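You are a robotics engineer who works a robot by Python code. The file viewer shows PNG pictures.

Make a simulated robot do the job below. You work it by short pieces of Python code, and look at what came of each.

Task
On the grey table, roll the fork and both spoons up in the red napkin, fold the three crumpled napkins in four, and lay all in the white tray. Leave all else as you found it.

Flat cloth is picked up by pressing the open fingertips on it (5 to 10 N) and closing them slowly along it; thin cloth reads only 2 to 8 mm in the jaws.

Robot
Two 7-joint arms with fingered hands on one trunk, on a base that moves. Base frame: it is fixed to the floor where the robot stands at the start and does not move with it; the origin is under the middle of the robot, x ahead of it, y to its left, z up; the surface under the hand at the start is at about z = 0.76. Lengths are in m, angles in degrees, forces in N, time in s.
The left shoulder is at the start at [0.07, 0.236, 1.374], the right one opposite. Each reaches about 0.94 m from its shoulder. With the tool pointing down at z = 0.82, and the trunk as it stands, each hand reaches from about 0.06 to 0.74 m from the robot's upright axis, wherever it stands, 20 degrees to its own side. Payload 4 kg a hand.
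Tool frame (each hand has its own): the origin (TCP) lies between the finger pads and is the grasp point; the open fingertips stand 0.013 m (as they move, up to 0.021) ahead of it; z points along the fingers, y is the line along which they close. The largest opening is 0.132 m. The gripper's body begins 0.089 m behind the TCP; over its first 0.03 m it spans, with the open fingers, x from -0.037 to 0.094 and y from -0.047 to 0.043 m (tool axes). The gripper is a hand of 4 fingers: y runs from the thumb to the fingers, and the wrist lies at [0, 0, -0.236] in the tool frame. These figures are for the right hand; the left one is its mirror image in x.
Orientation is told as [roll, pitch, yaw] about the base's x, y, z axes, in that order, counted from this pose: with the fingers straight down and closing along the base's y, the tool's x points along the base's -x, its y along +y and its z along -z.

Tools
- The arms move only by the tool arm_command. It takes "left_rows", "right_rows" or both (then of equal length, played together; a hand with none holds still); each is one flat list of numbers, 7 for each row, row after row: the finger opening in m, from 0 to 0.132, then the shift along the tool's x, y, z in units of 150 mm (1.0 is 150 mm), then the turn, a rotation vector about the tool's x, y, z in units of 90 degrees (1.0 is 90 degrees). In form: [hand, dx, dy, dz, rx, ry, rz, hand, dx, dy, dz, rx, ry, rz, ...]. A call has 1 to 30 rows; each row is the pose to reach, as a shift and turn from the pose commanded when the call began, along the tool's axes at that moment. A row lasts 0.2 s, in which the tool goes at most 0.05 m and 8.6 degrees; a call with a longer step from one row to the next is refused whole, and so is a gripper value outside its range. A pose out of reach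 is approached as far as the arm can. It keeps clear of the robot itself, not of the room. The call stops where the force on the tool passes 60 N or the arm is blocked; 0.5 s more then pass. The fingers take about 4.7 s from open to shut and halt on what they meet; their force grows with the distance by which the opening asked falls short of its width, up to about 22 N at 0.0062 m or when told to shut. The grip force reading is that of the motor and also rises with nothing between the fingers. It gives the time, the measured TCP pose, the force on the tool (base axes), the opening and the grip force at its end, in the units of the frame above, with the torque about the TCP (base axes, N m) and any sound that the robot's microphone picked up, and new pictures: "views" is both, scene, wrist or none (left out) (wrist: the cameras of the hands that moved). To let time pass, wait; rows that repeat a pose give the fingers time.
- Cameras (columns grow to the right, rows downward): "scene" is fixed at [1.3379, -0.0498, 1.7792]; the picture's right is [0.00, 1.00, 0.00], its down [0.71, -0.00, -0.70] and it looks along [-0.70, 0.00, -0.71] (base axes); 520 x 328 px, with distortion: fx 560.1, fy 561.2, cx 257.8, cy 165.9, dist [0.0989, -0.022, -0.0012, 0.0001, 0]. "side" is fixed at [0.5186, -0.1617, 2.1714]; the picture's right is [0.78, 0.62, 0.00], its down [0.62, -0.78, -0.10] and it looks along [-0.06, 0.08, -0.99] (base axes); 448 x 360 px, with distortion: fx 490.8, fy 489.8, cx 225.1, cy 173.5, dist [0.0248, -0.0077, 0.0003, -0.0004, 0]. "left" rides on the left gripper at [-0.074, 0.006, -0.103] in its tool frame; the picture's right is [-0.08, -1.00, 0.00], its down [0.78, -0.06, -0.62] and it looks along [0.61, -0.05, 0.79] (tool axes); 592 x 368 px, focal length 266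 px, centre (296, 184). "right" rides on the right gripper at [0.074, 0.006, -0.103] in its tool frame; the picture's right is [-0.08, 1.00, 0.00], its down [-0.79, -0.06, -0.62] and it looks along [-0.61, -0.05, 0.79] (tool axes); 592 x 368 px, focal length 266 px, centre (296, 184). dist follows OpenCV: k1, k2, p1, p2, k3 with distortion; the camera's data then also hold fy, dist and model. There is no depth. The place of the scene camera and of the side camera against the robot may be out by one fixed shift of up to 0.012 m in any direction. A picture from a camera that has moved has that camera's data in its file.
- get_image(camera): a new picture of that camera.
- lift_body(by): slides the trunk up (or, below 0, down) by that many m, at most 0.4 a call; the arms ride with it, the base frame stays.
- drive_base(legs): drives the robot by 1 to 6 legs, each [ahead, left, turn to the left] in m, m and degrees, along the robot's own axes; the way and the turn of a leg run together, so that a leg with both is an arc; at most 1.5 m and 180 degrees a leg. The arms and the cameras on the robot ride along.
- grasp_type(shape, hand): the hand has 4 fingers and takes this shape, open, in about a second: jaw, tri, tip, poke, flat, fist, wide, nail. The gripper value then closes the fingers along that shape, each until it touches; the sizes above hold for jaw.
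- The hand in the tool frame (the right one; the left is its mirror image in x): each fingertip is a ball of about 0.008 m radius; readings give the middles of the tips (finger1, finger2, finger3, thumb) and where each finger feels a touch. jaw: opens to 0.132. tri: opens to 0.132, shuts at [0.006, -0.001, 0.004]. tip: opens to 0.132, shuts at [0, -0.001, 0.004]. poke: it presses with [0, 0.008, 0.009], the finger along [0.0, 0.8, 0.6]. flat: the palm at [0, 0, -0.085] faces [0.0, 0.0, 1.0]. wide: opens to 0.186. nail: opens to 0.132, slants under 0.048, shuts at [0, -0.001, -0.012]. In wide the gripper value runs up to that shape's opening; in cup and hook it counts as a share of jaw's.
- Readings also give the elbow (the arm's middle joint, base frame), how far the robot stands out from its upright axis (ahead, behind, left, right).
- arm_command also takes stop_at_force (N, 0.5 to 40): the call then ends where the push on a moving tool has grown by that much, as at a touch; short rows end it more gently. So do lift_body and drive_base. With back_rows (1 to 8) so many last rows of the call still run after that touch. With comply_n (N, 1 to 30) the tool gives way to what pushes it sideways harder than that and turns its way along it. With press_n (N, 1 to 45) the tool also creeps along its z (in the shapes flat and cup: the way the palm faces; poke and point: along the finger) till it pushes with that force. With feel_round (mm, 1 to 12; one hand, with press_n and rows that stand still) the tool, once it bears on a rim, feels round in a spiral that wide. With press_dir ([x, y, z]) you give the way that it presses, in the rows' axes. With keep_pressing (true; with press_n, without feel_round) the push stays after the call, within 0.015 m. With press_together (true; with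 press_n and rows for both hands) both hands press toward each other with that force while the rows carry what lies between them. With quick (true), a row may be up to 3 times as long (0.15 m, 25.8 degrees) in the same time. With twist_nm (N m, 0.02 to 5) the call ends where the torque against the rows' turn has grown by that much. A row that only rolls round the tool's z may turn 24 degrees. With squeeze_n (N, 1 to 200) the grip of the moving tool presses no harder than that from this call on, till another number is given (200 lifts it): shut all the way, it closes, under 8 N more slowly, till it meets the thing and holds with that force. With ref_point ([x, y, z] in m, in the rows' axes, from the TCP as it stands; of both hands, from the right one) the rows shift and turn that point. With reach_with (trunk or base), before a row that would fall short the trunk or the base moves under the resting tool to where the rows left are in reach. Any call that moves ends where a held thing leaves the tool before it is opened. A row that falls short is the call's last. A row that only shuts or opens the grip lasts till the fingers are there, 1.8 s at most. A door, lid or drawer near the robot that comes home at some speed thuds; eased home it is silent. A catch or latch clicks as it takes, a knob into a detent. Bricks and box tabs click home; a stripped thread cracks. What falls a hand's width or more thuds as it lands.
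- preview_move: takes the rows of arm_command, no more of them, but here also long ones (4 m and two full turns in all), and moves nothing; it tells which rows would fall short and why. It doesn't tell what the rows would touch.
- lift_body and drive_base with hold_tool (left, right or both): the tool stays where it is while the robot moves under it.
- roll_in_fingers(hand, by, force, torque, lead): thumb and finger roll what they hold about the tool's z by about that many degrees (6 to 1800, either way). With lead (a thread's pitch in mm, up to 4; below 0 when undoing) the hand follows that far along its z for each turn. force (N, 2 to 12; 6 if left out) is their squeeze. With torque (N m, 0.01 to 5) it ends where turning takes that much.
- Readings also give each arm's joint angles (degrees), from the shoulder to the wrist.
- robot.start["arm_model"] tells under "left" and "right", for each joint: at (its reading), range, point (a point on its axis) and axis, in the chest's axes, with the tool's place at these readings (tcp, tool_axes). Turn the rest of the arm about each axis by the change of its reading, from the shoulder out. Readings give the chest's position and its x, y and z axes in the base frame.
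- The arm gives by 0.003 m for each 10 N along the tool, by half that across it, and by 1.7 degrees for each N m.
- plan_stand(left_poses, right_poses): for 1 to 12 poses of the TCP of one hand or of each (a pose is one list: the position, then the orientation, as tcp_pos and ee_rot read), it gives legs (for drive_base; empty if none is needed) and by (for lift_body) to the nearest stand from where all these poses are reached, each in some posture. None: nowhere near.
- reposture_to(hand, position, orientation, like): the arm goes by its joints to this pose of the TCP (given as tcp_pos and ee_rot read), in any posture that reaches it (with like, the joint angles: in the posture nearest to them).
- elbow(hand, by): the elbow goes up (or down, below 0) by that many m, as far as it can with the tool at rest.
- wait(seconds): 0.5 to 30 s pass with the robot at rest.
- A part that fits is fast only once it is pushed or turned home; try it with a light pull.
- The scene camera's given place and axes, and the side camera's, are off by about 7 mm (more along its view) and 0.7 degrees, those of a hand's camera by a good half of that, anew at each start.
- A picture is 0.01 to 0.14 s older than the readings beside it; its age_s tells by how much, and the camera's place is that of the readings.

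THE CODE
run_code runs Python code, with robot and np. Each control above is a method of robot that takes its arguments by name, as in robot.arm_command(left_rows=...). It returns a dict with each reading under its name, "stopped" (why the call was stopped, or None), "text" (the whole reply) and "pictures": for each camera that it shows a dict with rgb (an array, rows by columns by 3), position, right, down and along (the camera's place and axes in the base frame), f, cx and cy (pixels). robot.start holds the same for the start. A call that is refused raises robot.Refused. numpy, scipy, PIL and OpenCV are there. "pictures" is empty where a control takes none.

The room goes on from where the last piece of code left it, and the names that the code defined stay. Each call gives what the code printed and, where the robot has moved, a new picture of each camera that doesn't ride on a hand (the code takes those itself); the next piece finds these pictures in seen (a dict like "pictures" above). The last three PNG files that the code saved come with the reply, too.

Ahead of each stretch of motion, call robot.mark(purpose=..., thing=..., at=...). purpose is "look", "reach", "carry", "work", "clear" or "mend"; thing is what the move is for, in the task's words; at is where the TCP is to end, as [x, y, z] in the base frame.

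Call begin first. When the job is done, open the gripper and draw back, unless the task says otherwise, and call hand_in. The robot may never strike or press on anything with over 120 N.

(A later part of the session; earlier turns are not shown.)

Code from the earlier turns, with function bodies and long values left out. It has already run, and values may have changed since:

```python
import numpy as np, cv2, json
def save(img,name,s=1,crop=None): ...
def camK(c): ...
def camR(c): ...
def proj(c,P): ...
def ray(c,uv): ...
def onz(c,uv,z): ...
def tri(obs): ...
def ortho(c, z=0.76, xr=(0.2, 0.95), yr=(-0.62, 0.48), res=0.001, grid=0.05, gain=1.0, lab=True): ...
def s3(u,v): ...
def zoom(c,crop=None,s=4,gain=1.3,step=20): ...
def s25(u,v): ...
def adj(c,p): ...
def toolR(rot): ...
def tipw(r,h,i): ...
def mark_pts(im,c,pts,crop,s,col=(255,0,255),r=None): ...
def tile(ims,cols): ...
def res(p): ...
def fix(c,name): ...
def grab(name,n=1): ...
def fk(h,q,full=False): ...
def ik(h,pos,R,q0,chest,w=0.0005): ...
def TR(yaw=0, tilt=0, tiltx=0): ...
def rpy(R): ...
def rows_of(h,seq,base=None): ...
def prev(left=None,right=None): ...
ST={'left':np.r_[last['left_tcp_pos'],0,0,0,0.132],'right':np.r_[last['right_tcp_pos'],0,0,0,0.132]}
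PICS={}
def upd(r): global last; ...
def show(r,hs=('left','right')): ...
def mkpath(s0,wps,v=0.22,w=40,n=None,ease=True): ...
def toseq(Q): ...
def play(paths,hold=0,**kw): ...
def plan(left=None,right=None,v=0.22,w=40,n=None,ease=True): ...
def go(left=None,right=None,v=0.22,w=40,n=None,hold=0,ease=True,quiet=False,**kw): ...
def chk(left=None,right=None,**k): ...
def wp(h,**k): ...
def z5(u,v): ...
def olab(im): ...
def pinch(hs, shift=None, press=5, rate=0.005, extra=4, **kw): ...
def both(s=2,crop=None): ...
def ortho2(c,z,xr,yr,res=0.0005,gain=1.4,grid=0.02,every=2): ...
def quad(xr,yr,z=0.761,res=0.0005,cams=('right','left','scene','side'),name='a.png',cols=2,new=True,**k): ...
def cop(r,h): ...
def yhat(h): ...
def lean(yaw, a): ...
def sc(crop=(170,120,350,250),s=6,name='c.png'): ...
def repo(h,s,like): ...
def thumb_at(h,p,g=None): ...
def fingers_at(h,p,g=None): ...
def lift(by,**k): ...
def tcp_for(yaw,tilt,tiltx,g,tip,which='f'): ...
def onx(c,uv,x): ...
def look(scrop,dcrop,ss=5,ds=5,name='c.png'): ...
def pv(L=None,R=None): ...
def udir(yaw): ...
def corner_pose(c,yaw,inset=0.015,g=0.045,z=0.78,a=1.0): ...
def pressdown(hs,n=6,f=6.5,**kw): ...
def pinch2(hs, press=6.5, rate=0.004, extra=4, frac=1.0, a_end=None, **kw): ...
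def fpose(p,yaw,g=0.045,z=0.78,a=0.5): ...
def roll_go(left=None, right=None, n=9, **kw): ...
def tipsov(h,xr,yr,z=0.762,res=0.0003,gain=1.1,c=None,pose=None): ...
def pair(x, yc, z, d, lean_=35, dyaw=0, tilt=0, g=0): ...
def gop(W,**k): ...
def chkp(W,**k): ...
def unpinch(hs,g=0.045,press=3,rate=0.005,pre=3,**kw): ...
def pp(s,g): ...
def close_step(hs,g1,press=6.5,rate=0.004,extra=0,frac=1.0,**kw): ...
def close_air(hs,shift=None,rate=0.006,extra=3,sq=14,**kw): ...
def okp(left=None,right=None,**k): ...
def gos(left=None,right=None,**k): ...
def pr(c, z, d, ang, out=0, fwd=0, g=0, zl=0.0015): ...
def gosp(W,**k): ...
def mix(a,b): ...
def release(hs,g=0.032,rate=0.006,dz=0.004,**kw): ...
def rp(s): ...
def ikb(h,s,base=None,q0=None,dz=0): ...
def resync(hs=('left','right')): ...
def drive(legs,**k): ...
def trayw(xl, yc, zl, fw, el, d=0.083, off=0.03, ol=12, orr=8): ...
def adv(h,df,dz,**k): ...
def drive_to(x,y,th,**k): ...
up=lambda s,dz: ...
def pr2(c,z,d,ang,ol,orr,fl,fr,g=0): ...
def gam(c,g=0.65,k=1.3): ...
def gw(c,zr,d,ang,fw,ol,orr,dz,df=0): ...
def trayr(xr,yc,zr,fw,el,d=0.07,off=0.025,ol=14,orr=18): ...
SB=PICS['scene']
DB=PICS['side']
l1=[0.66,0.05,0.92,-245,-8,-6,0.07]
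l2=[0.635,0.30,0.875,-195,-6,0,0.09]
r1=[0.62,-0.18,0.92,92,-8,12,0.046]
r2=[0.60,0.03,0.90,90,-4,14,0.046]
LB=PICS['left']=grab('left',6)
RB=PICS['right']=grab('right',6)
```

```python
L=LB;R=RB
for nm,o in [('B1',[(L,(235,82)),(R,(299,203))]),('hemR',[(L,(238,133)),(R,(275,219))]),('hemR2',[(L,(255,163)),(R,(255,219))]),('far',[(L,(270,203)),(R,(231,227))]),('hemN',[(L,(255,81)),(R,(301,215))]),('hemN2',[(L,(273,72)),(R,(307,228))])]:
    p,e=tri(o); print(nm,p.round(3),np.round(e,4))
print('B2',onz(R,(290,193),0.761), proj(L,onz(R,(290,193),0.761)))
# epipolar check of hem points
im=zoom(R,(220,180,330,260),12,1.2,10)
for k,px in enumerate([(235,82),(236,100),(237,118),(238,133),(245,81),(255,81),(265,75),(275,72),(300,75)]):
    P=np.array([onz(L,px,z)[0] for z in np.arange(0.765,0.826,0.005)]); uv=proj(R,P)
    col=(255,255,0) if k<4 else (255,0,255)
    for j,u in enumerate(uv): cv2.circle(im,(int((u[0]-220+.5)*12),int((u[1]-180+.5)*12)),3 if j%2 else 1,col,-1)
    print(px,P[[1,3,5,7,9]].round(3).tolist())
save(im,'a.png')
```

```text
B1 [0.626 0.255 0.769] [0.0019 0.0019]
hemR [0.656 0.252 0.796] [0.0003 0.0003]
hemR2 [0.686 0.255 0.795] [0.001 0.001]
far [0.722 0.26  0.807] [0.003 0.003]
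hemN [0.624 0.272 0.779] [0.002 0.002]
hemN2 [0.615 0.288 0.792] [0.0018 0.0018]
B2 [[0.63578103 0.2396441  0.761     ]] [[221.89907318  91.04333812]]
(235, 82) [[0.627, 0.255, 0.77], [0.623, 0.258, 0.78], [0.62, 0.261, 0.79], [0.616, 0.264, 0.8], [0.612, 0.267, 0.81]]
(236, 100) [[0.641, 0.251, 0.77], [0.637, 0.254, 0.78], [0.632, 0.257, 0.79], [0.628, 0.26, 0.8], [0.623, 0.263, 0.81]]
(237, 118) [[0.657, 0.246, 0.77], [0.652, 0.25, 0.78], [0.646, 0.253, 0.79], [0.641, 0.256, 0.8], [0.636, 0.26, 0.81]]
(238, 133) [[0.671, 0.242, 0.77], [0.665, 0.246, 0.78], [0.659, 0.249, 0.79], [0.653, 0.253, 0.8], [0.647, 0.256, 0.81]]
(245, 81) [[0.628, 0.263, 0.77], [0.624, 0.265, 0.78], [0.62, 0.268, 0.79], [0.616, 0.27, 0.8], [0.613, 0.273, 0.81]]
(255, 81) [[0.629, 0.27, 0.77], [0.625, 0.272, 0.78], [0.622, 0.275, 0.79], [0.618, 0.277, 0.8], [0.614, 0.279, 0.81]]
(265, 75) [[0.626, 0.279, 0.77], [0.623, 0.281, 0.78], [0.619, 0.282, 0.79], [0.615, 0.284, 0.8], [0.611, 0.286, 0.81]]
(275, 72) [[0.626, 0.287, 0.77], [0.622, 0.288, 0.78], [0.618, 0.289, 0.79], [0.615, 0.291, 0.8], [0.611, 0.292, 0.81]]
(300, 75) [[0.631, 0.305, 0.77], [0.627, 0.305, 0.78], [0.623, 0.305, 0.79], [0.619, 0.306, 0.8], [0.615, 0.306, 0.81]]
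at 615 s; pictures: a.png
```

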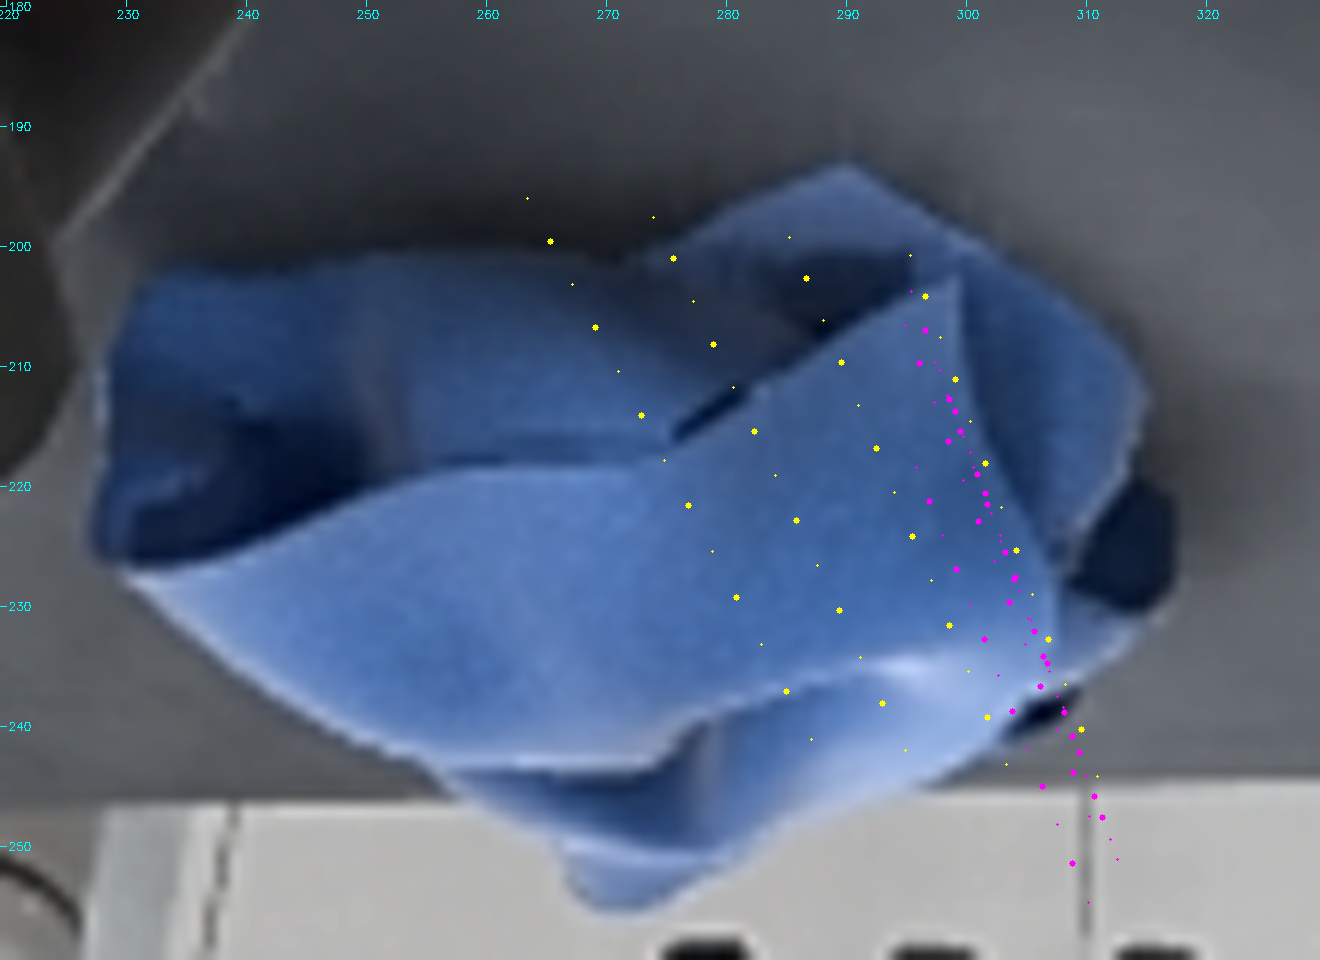

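```python
w=pr((0,0),0,0,143,0,9)[0]
s=tcp_for(w[3],w[4],w[5],0.047,np.array([0.617,0.247,0.7825]),'f'); print(s)
Rm=TR(*s[3:6]); print('thumb',s[:3]+Rm@np.array([0,-0.0335,0.004]))
robot.mark(purpose='reach',thing='blue napkin',at=[float(v) for v in s[:3]])
a=s+np.array([-0.002,0.002,0.045,4,0,0,0.006])
r=gos([a,s],None,v=0.12)
PICS['right']=grab('right',4); PICS['left']=grab('left',3)
save(zoom(PICS['left'],(140,20,480,280),4,1.2,20),'a.png'); save(zoom(PICS['right'],(210,170,370,290),7,1.1,10),'b.png')
```

```text
[ 6.35253056e-01  2.71222623e-01  7.92366127e-01 -2.16659445e+02
 -5.40208899e+00  7.20913930e+00  4.70000000e-02]
thumb [0.65554222 0.29814726 0.79365593]
t 616.9 stopped: None
  left [0.6355, 0.2716, 0.7928] [-9.0, 0.1, 142.9] F [-0.1, -1.2, 0.4] w 0.0472 gf 0.2 q [81.5, 50.1, -112.1, 87.9, -62.0, -13.6, 6.8]
   {"left joints allow a turn about the tool's z of": [190.0, -170.0]}
at 617 s; pictures: scene, side, a.png, b.png
```

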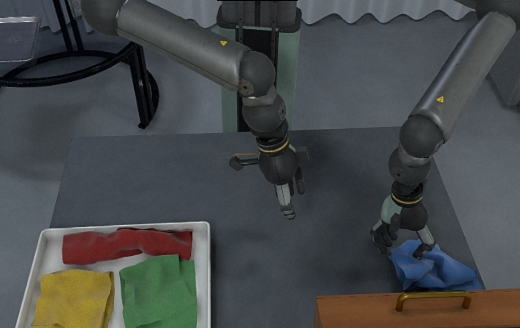

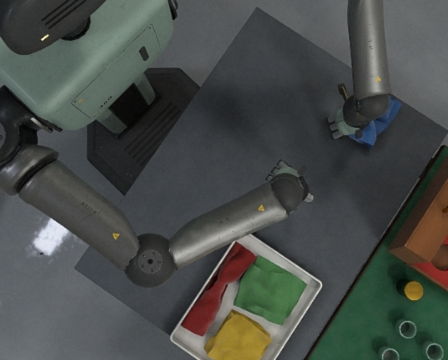

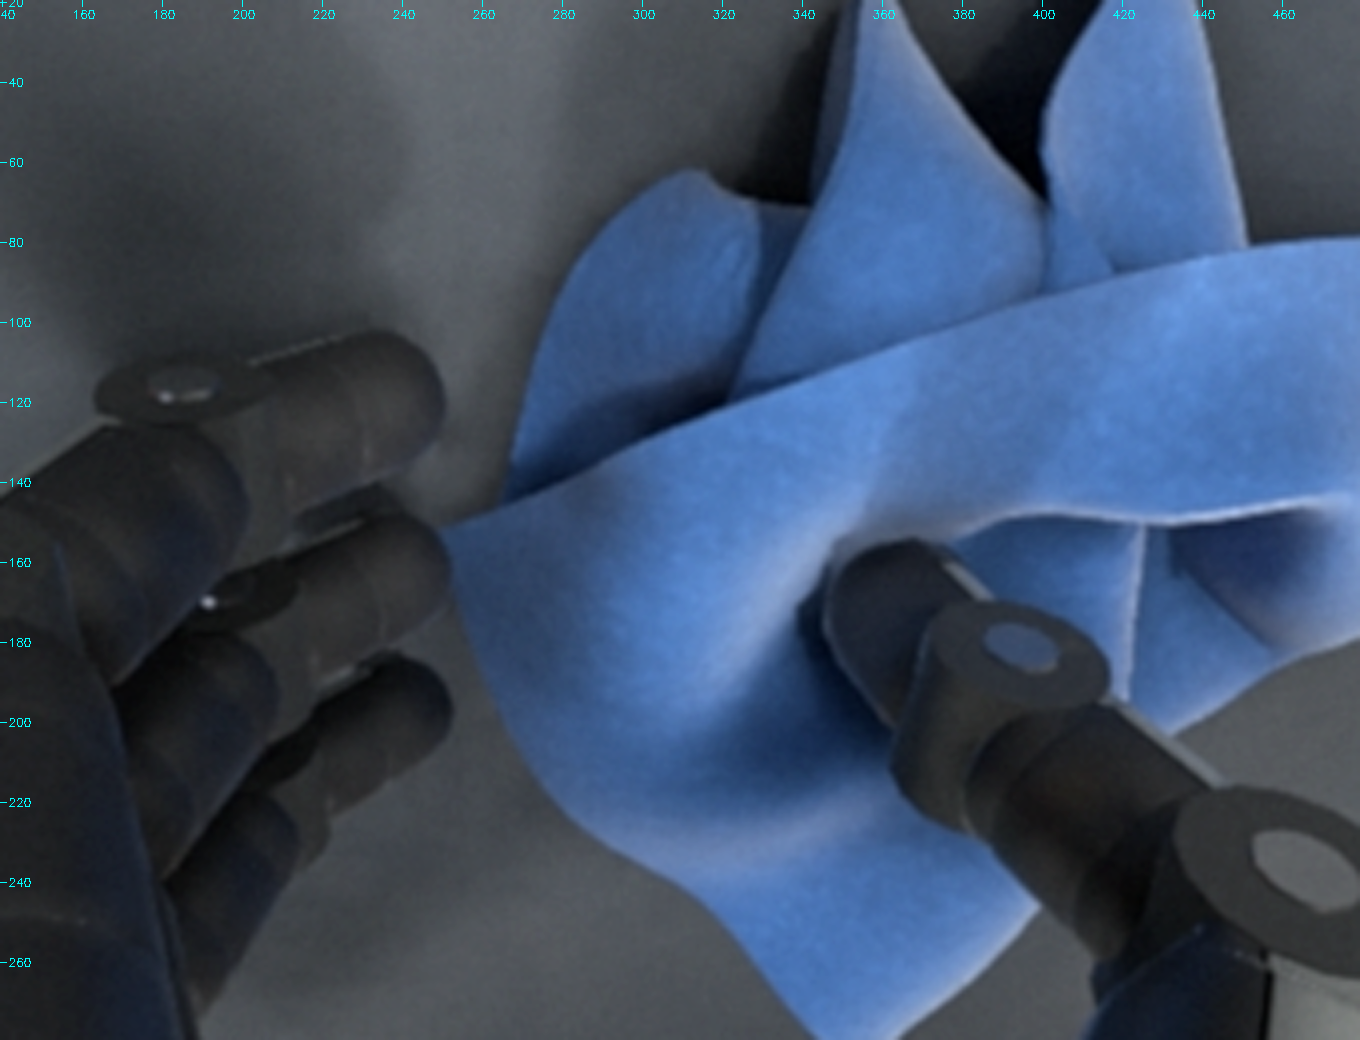

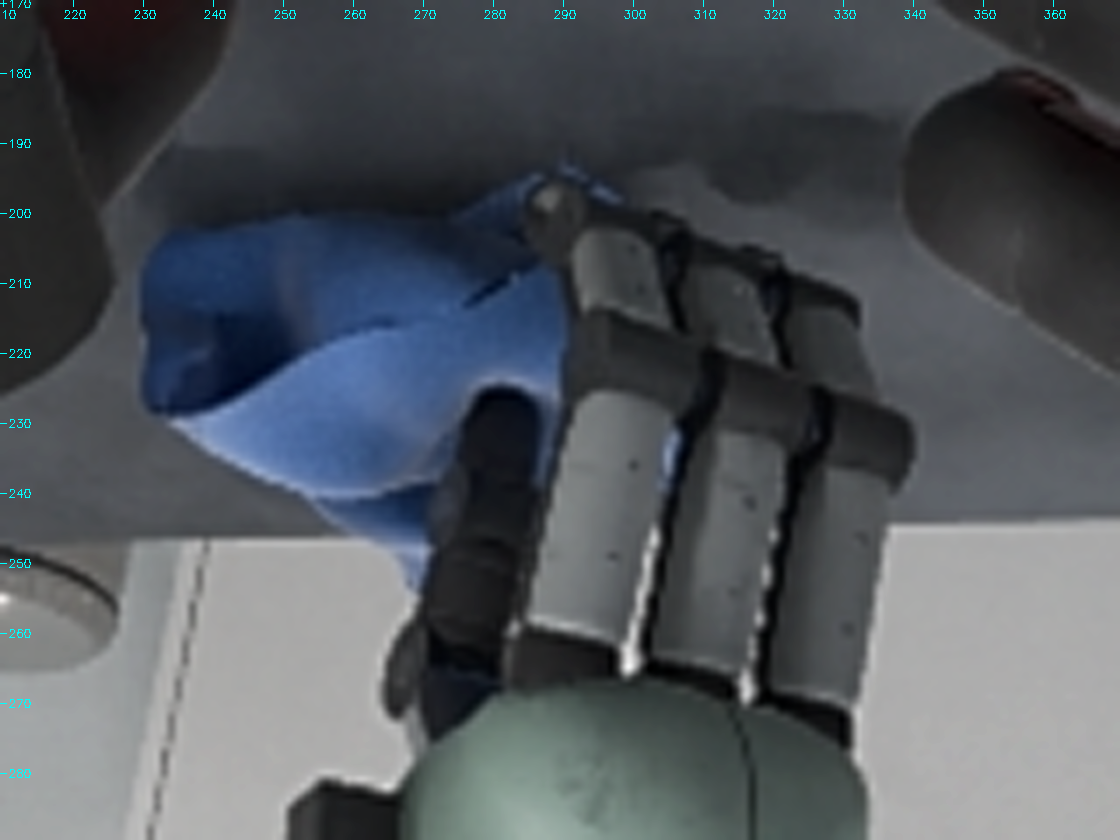

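```python
u=udir(143)
ST['left'][2]-=0.002
r=close_air(['left'],shift={'left':[u[0]*0.004,u[1]*0.004,-0.003]},rate=0.005,extra=4,sq=14)
PICS['right']=grab('right',4); PICS['left']=grab('left',3)
save(zoom(PICS['left'],(140,20,480,280),4,1.4,20),'a.png'); save(zoom(PICS['right'],(210,170,370,290),7,1.1,10),'b.png')
```

```text
t 620.7 stopped: None
  left [0.6325, 0.2678, 0.7871] [-9.0, 0.2, 142.9] F [-0.3, -1.2, 0.5] w 0.0026 gf 13.9 q [81.9, 49.4, -113.8, 88.3, -60.9, -13.5, 7.9]
   {'left_mean force': [-0.11, -1.22, 0.47], 'right_mean force': [0.06, 1.0, -0.02], "left joints allow a turn about the tool's z of": [190.0, -170.0]}
at 621 s; pictures: scene, side, a.png, b.png
```

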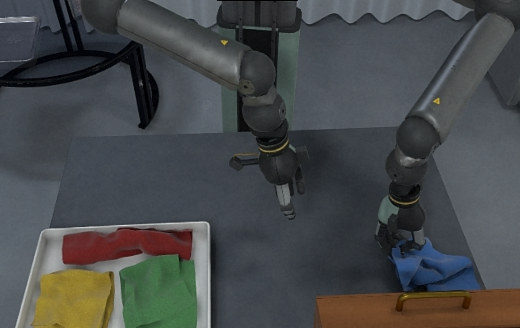

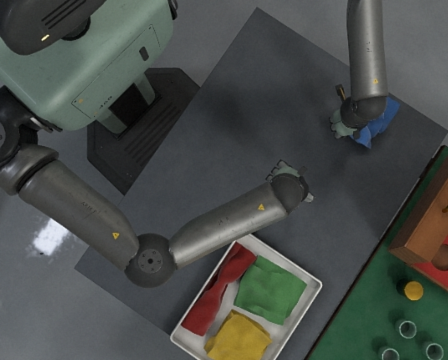

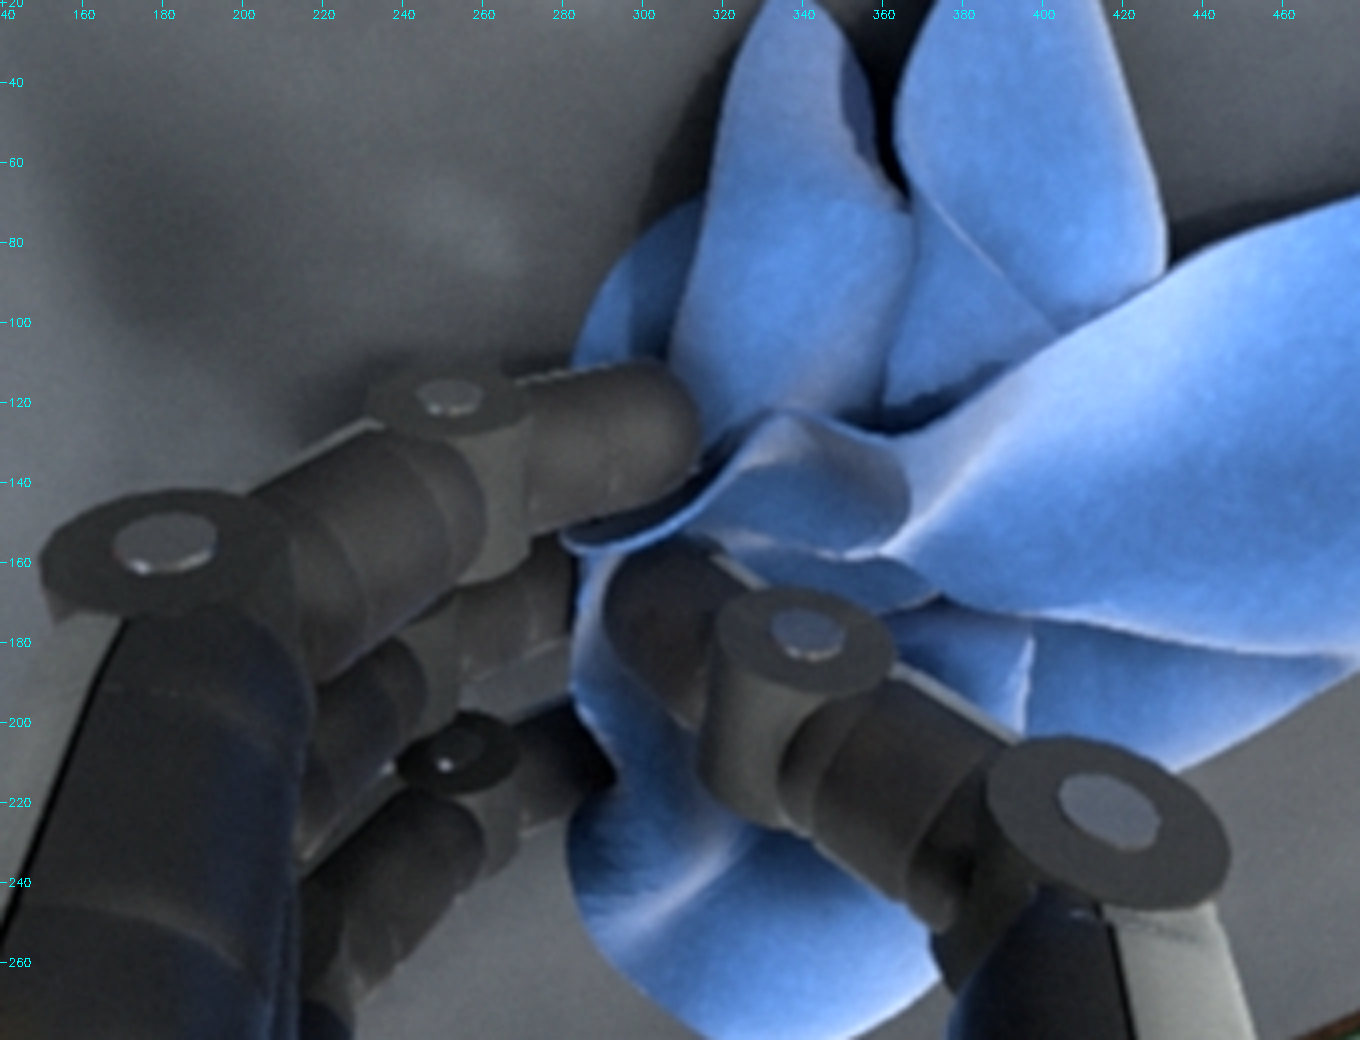

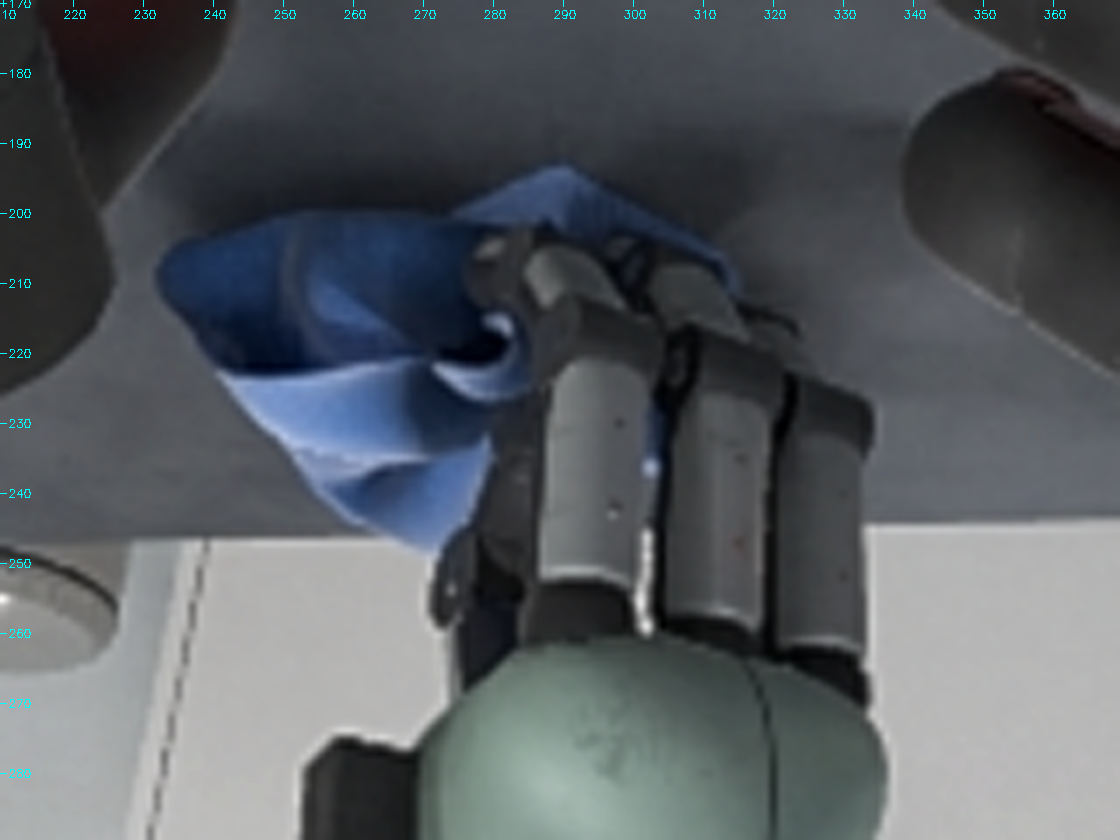

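```python
robot.mark(purpose='work',thing='blue napkin',at=[0.54,0.17,0.88])
r=gos([wp('left',dz=0.035,dx=-0.008,dy=-0.008),wp('left',x=0.545,y=0.175,z=0.88,yaw=-222)],[wp('right',dy=-0.02),wp('right',x=0.62,y=-0.05,z=0.90,yaw=90,tiltx=16)],v=0.14)
PICS['right']=grab('right',3); PICS['left']=grab('left',3); both(2)
look((320,150,490,310),(270,70,420,210),5,5)
```

```text
t 623.1 stopped: None
  left [0.5455, 0.1744, 0.8807] [-9.0, -0.9, 138.1] F [-0.1, -1.2, 0.0] w 0.0024 gf 14.0 q [96.2, 46.3, -117.6, 116.5, -72.9, -13.6, 32.9]
  right [0.6194, -0.0503, 0.8996] [-3.8, -16.2, 89.9] F [0.1, 1.1, 0.0] w 0.0456 gf 0.2 q [85.0, 12.7, -98.9, 81.9, -63.2, 0.3, -26.6]
   {"left joints allow a turn about the tool's z of": [210.0, -140.0], "right joints allow a turn about the tool's z of": [210.0, -170.0]}
at 623 s; pictures: scene, side, a.png, c.png
```

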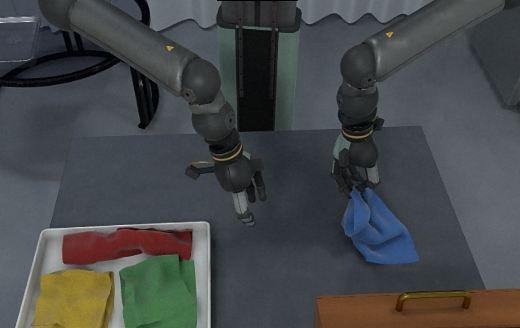

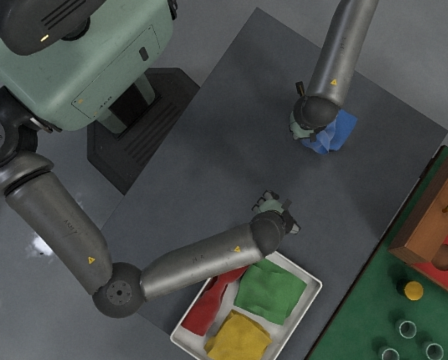

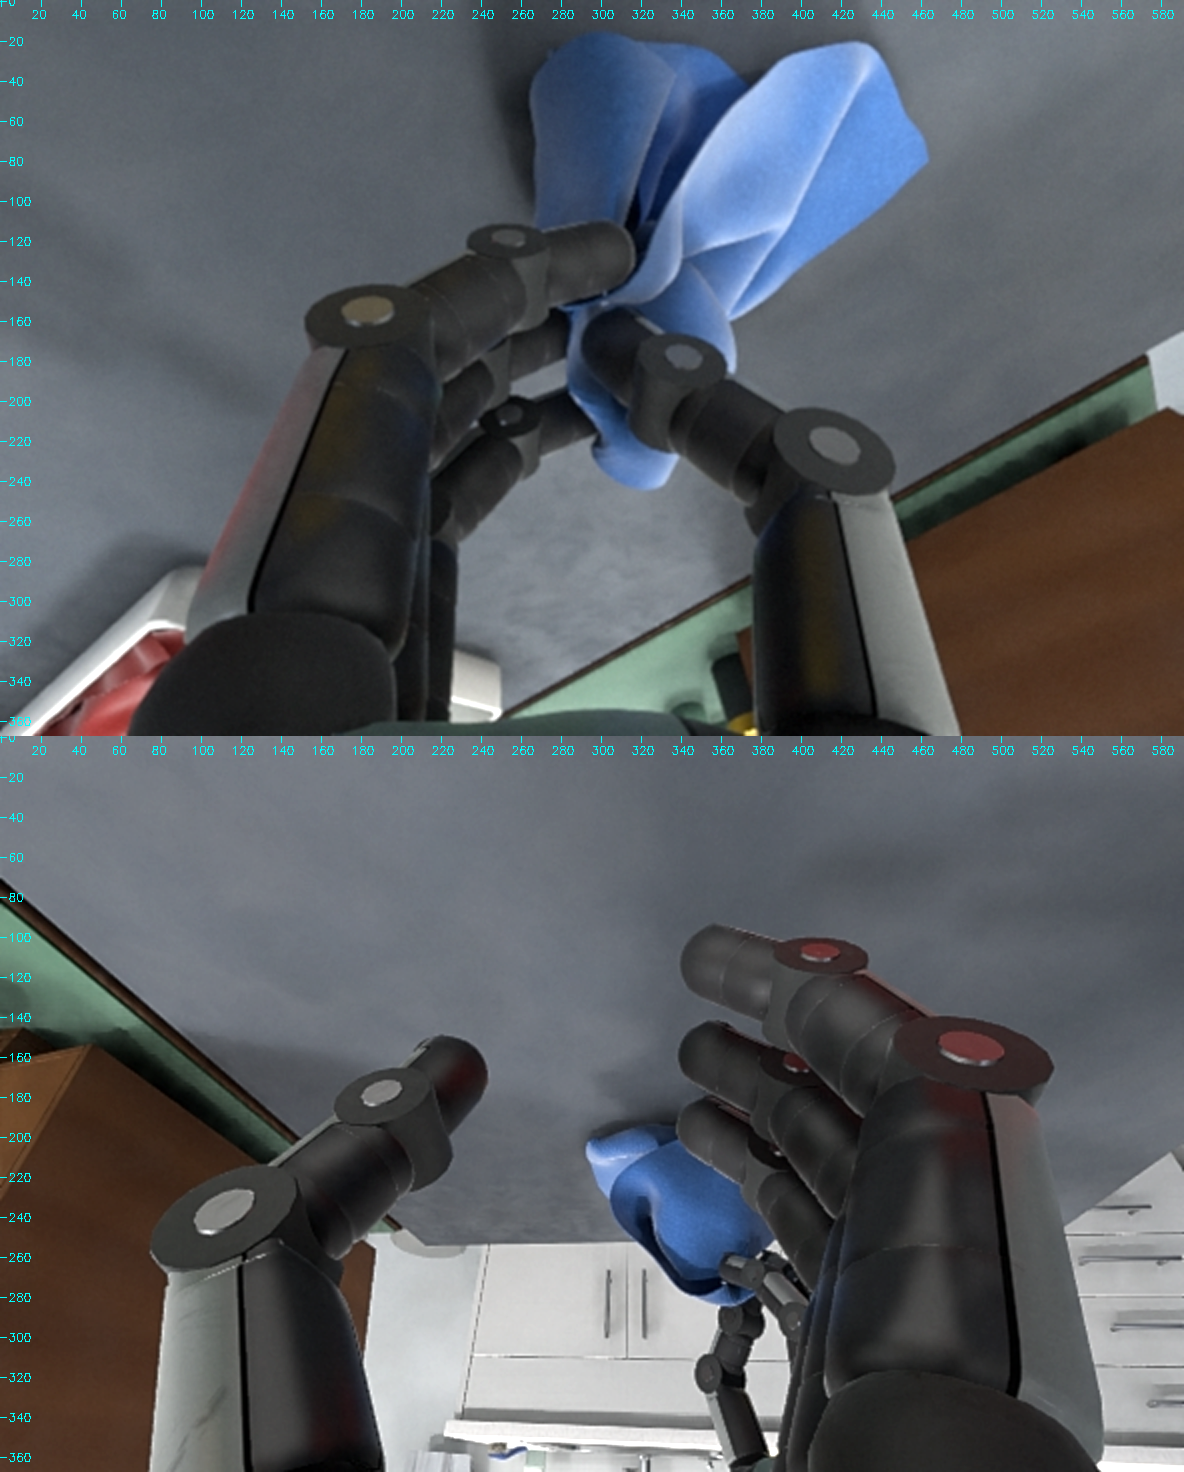

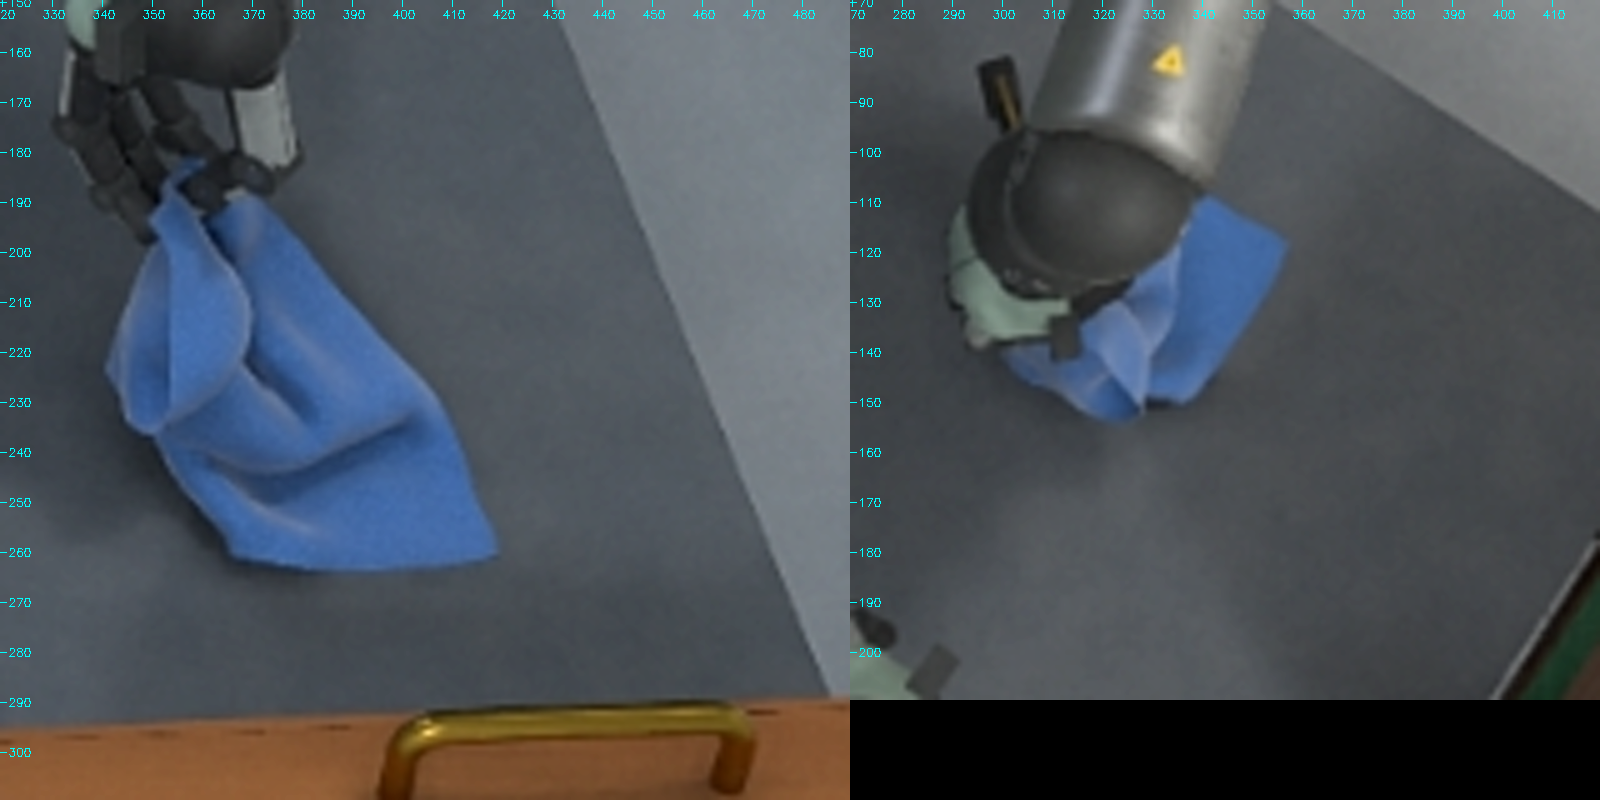

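```python
robot.mark(purpose='work',thing='blue napkin',at=[0.45,-0.02,0.785])
w=pr((0.45,-0.02),0.7835,0,146,0,10)[0]
r1=wp('right',x=0.61,y=-0.13,z=0.90,yaw=105,tiltx=16)
r=gos([wp('left',x=0.50,y=0.08,z=0.865,yaw=-216),wp('left',x=0.465,y=0.012,z=0.815,yaw=-214),w],[r1,r1,r1],v=0.13)
PICS['right']=grab('right',3); PICS['left']=grab('left',3); both(2)
look((230,140,420,290),(220,90,380,220),5,5)
```

```text
t 626.9 stopped: None
  left [0.4491, -0.0188, 0.7834] [-9.9, -0.2, 146.0] F [-0.2, -1.0, 0.5] w 0.0024 gf 14.0 q [80.9, 9.5, -118.9, 106.6, -72.9, -20.6, 70.5]
  right [0.6102, -0.1296, 0.9003] [-8.1, -14.4, 105.6] F [0.0, 1.0, 0.2] w 0.0456 gf 0.0 q [87.2, 24.0, -102.0, 90.4, -60.9, 1.6, -44.5]
   {"left joints allow a turn about the tool's z of": [250.0, -100.0], "right joints allow a turn about the tool's z of": [220.0, -150.0]}
at 627 s; pictures: scene, side, a.png, c.png
```

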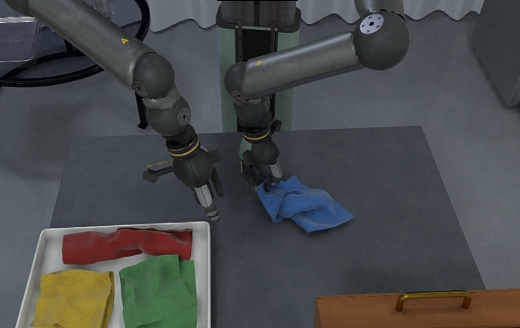

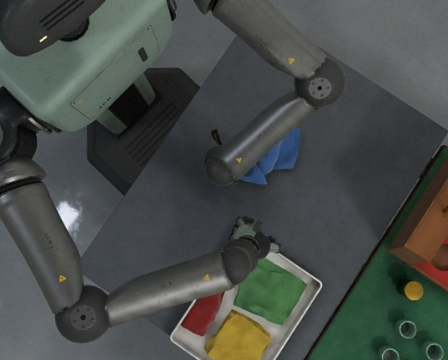

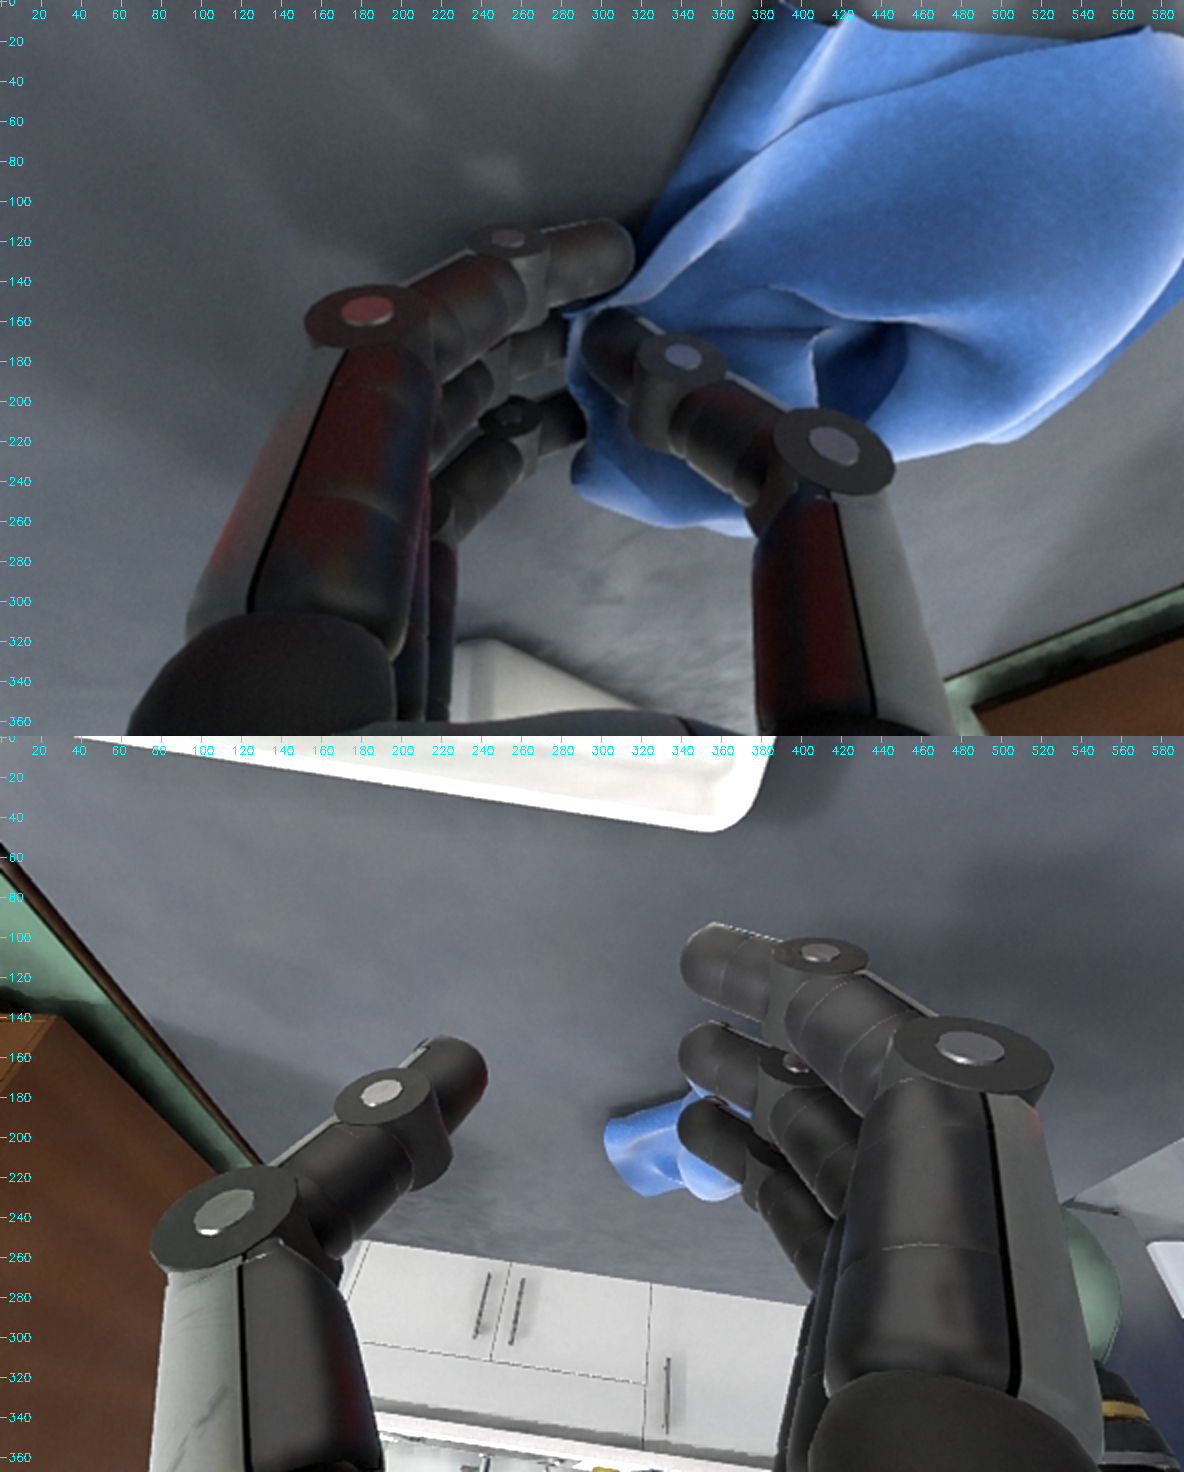

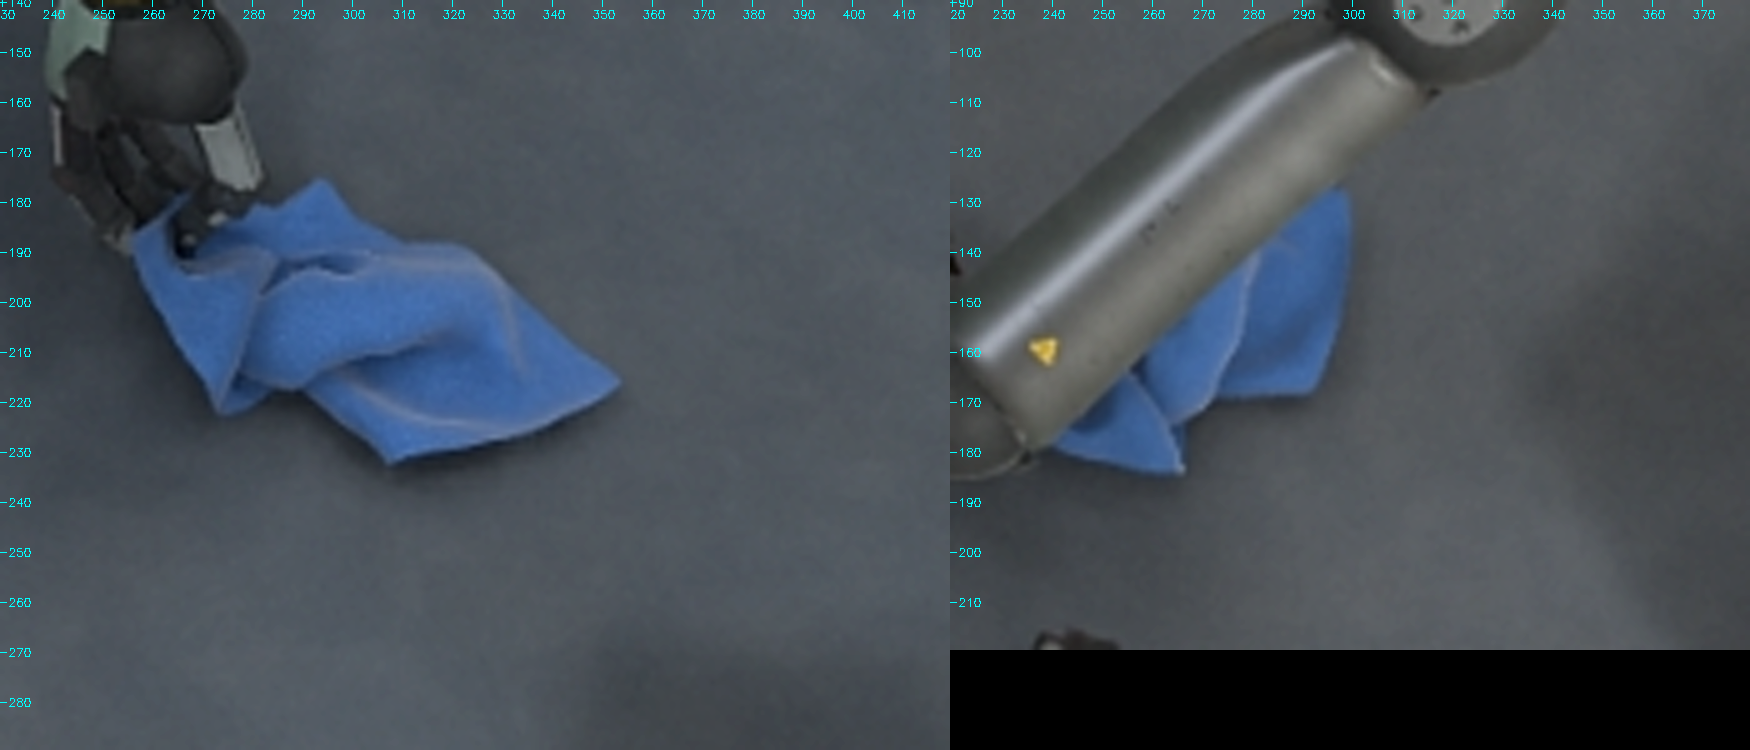

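```python
quad((0.34,0.68),(-0.12,0.28),res=0.0005)
look((220,150,390,260),(190,70,340,220),6,5)
both(2); import shutil; shutil.copy('a.png','b.png')
quad((0.34,0.68),(-0.12,0.28),res=0.0005,new=False)
```

```text
at 627 s; pictures: c.png, b.png, a.png
```

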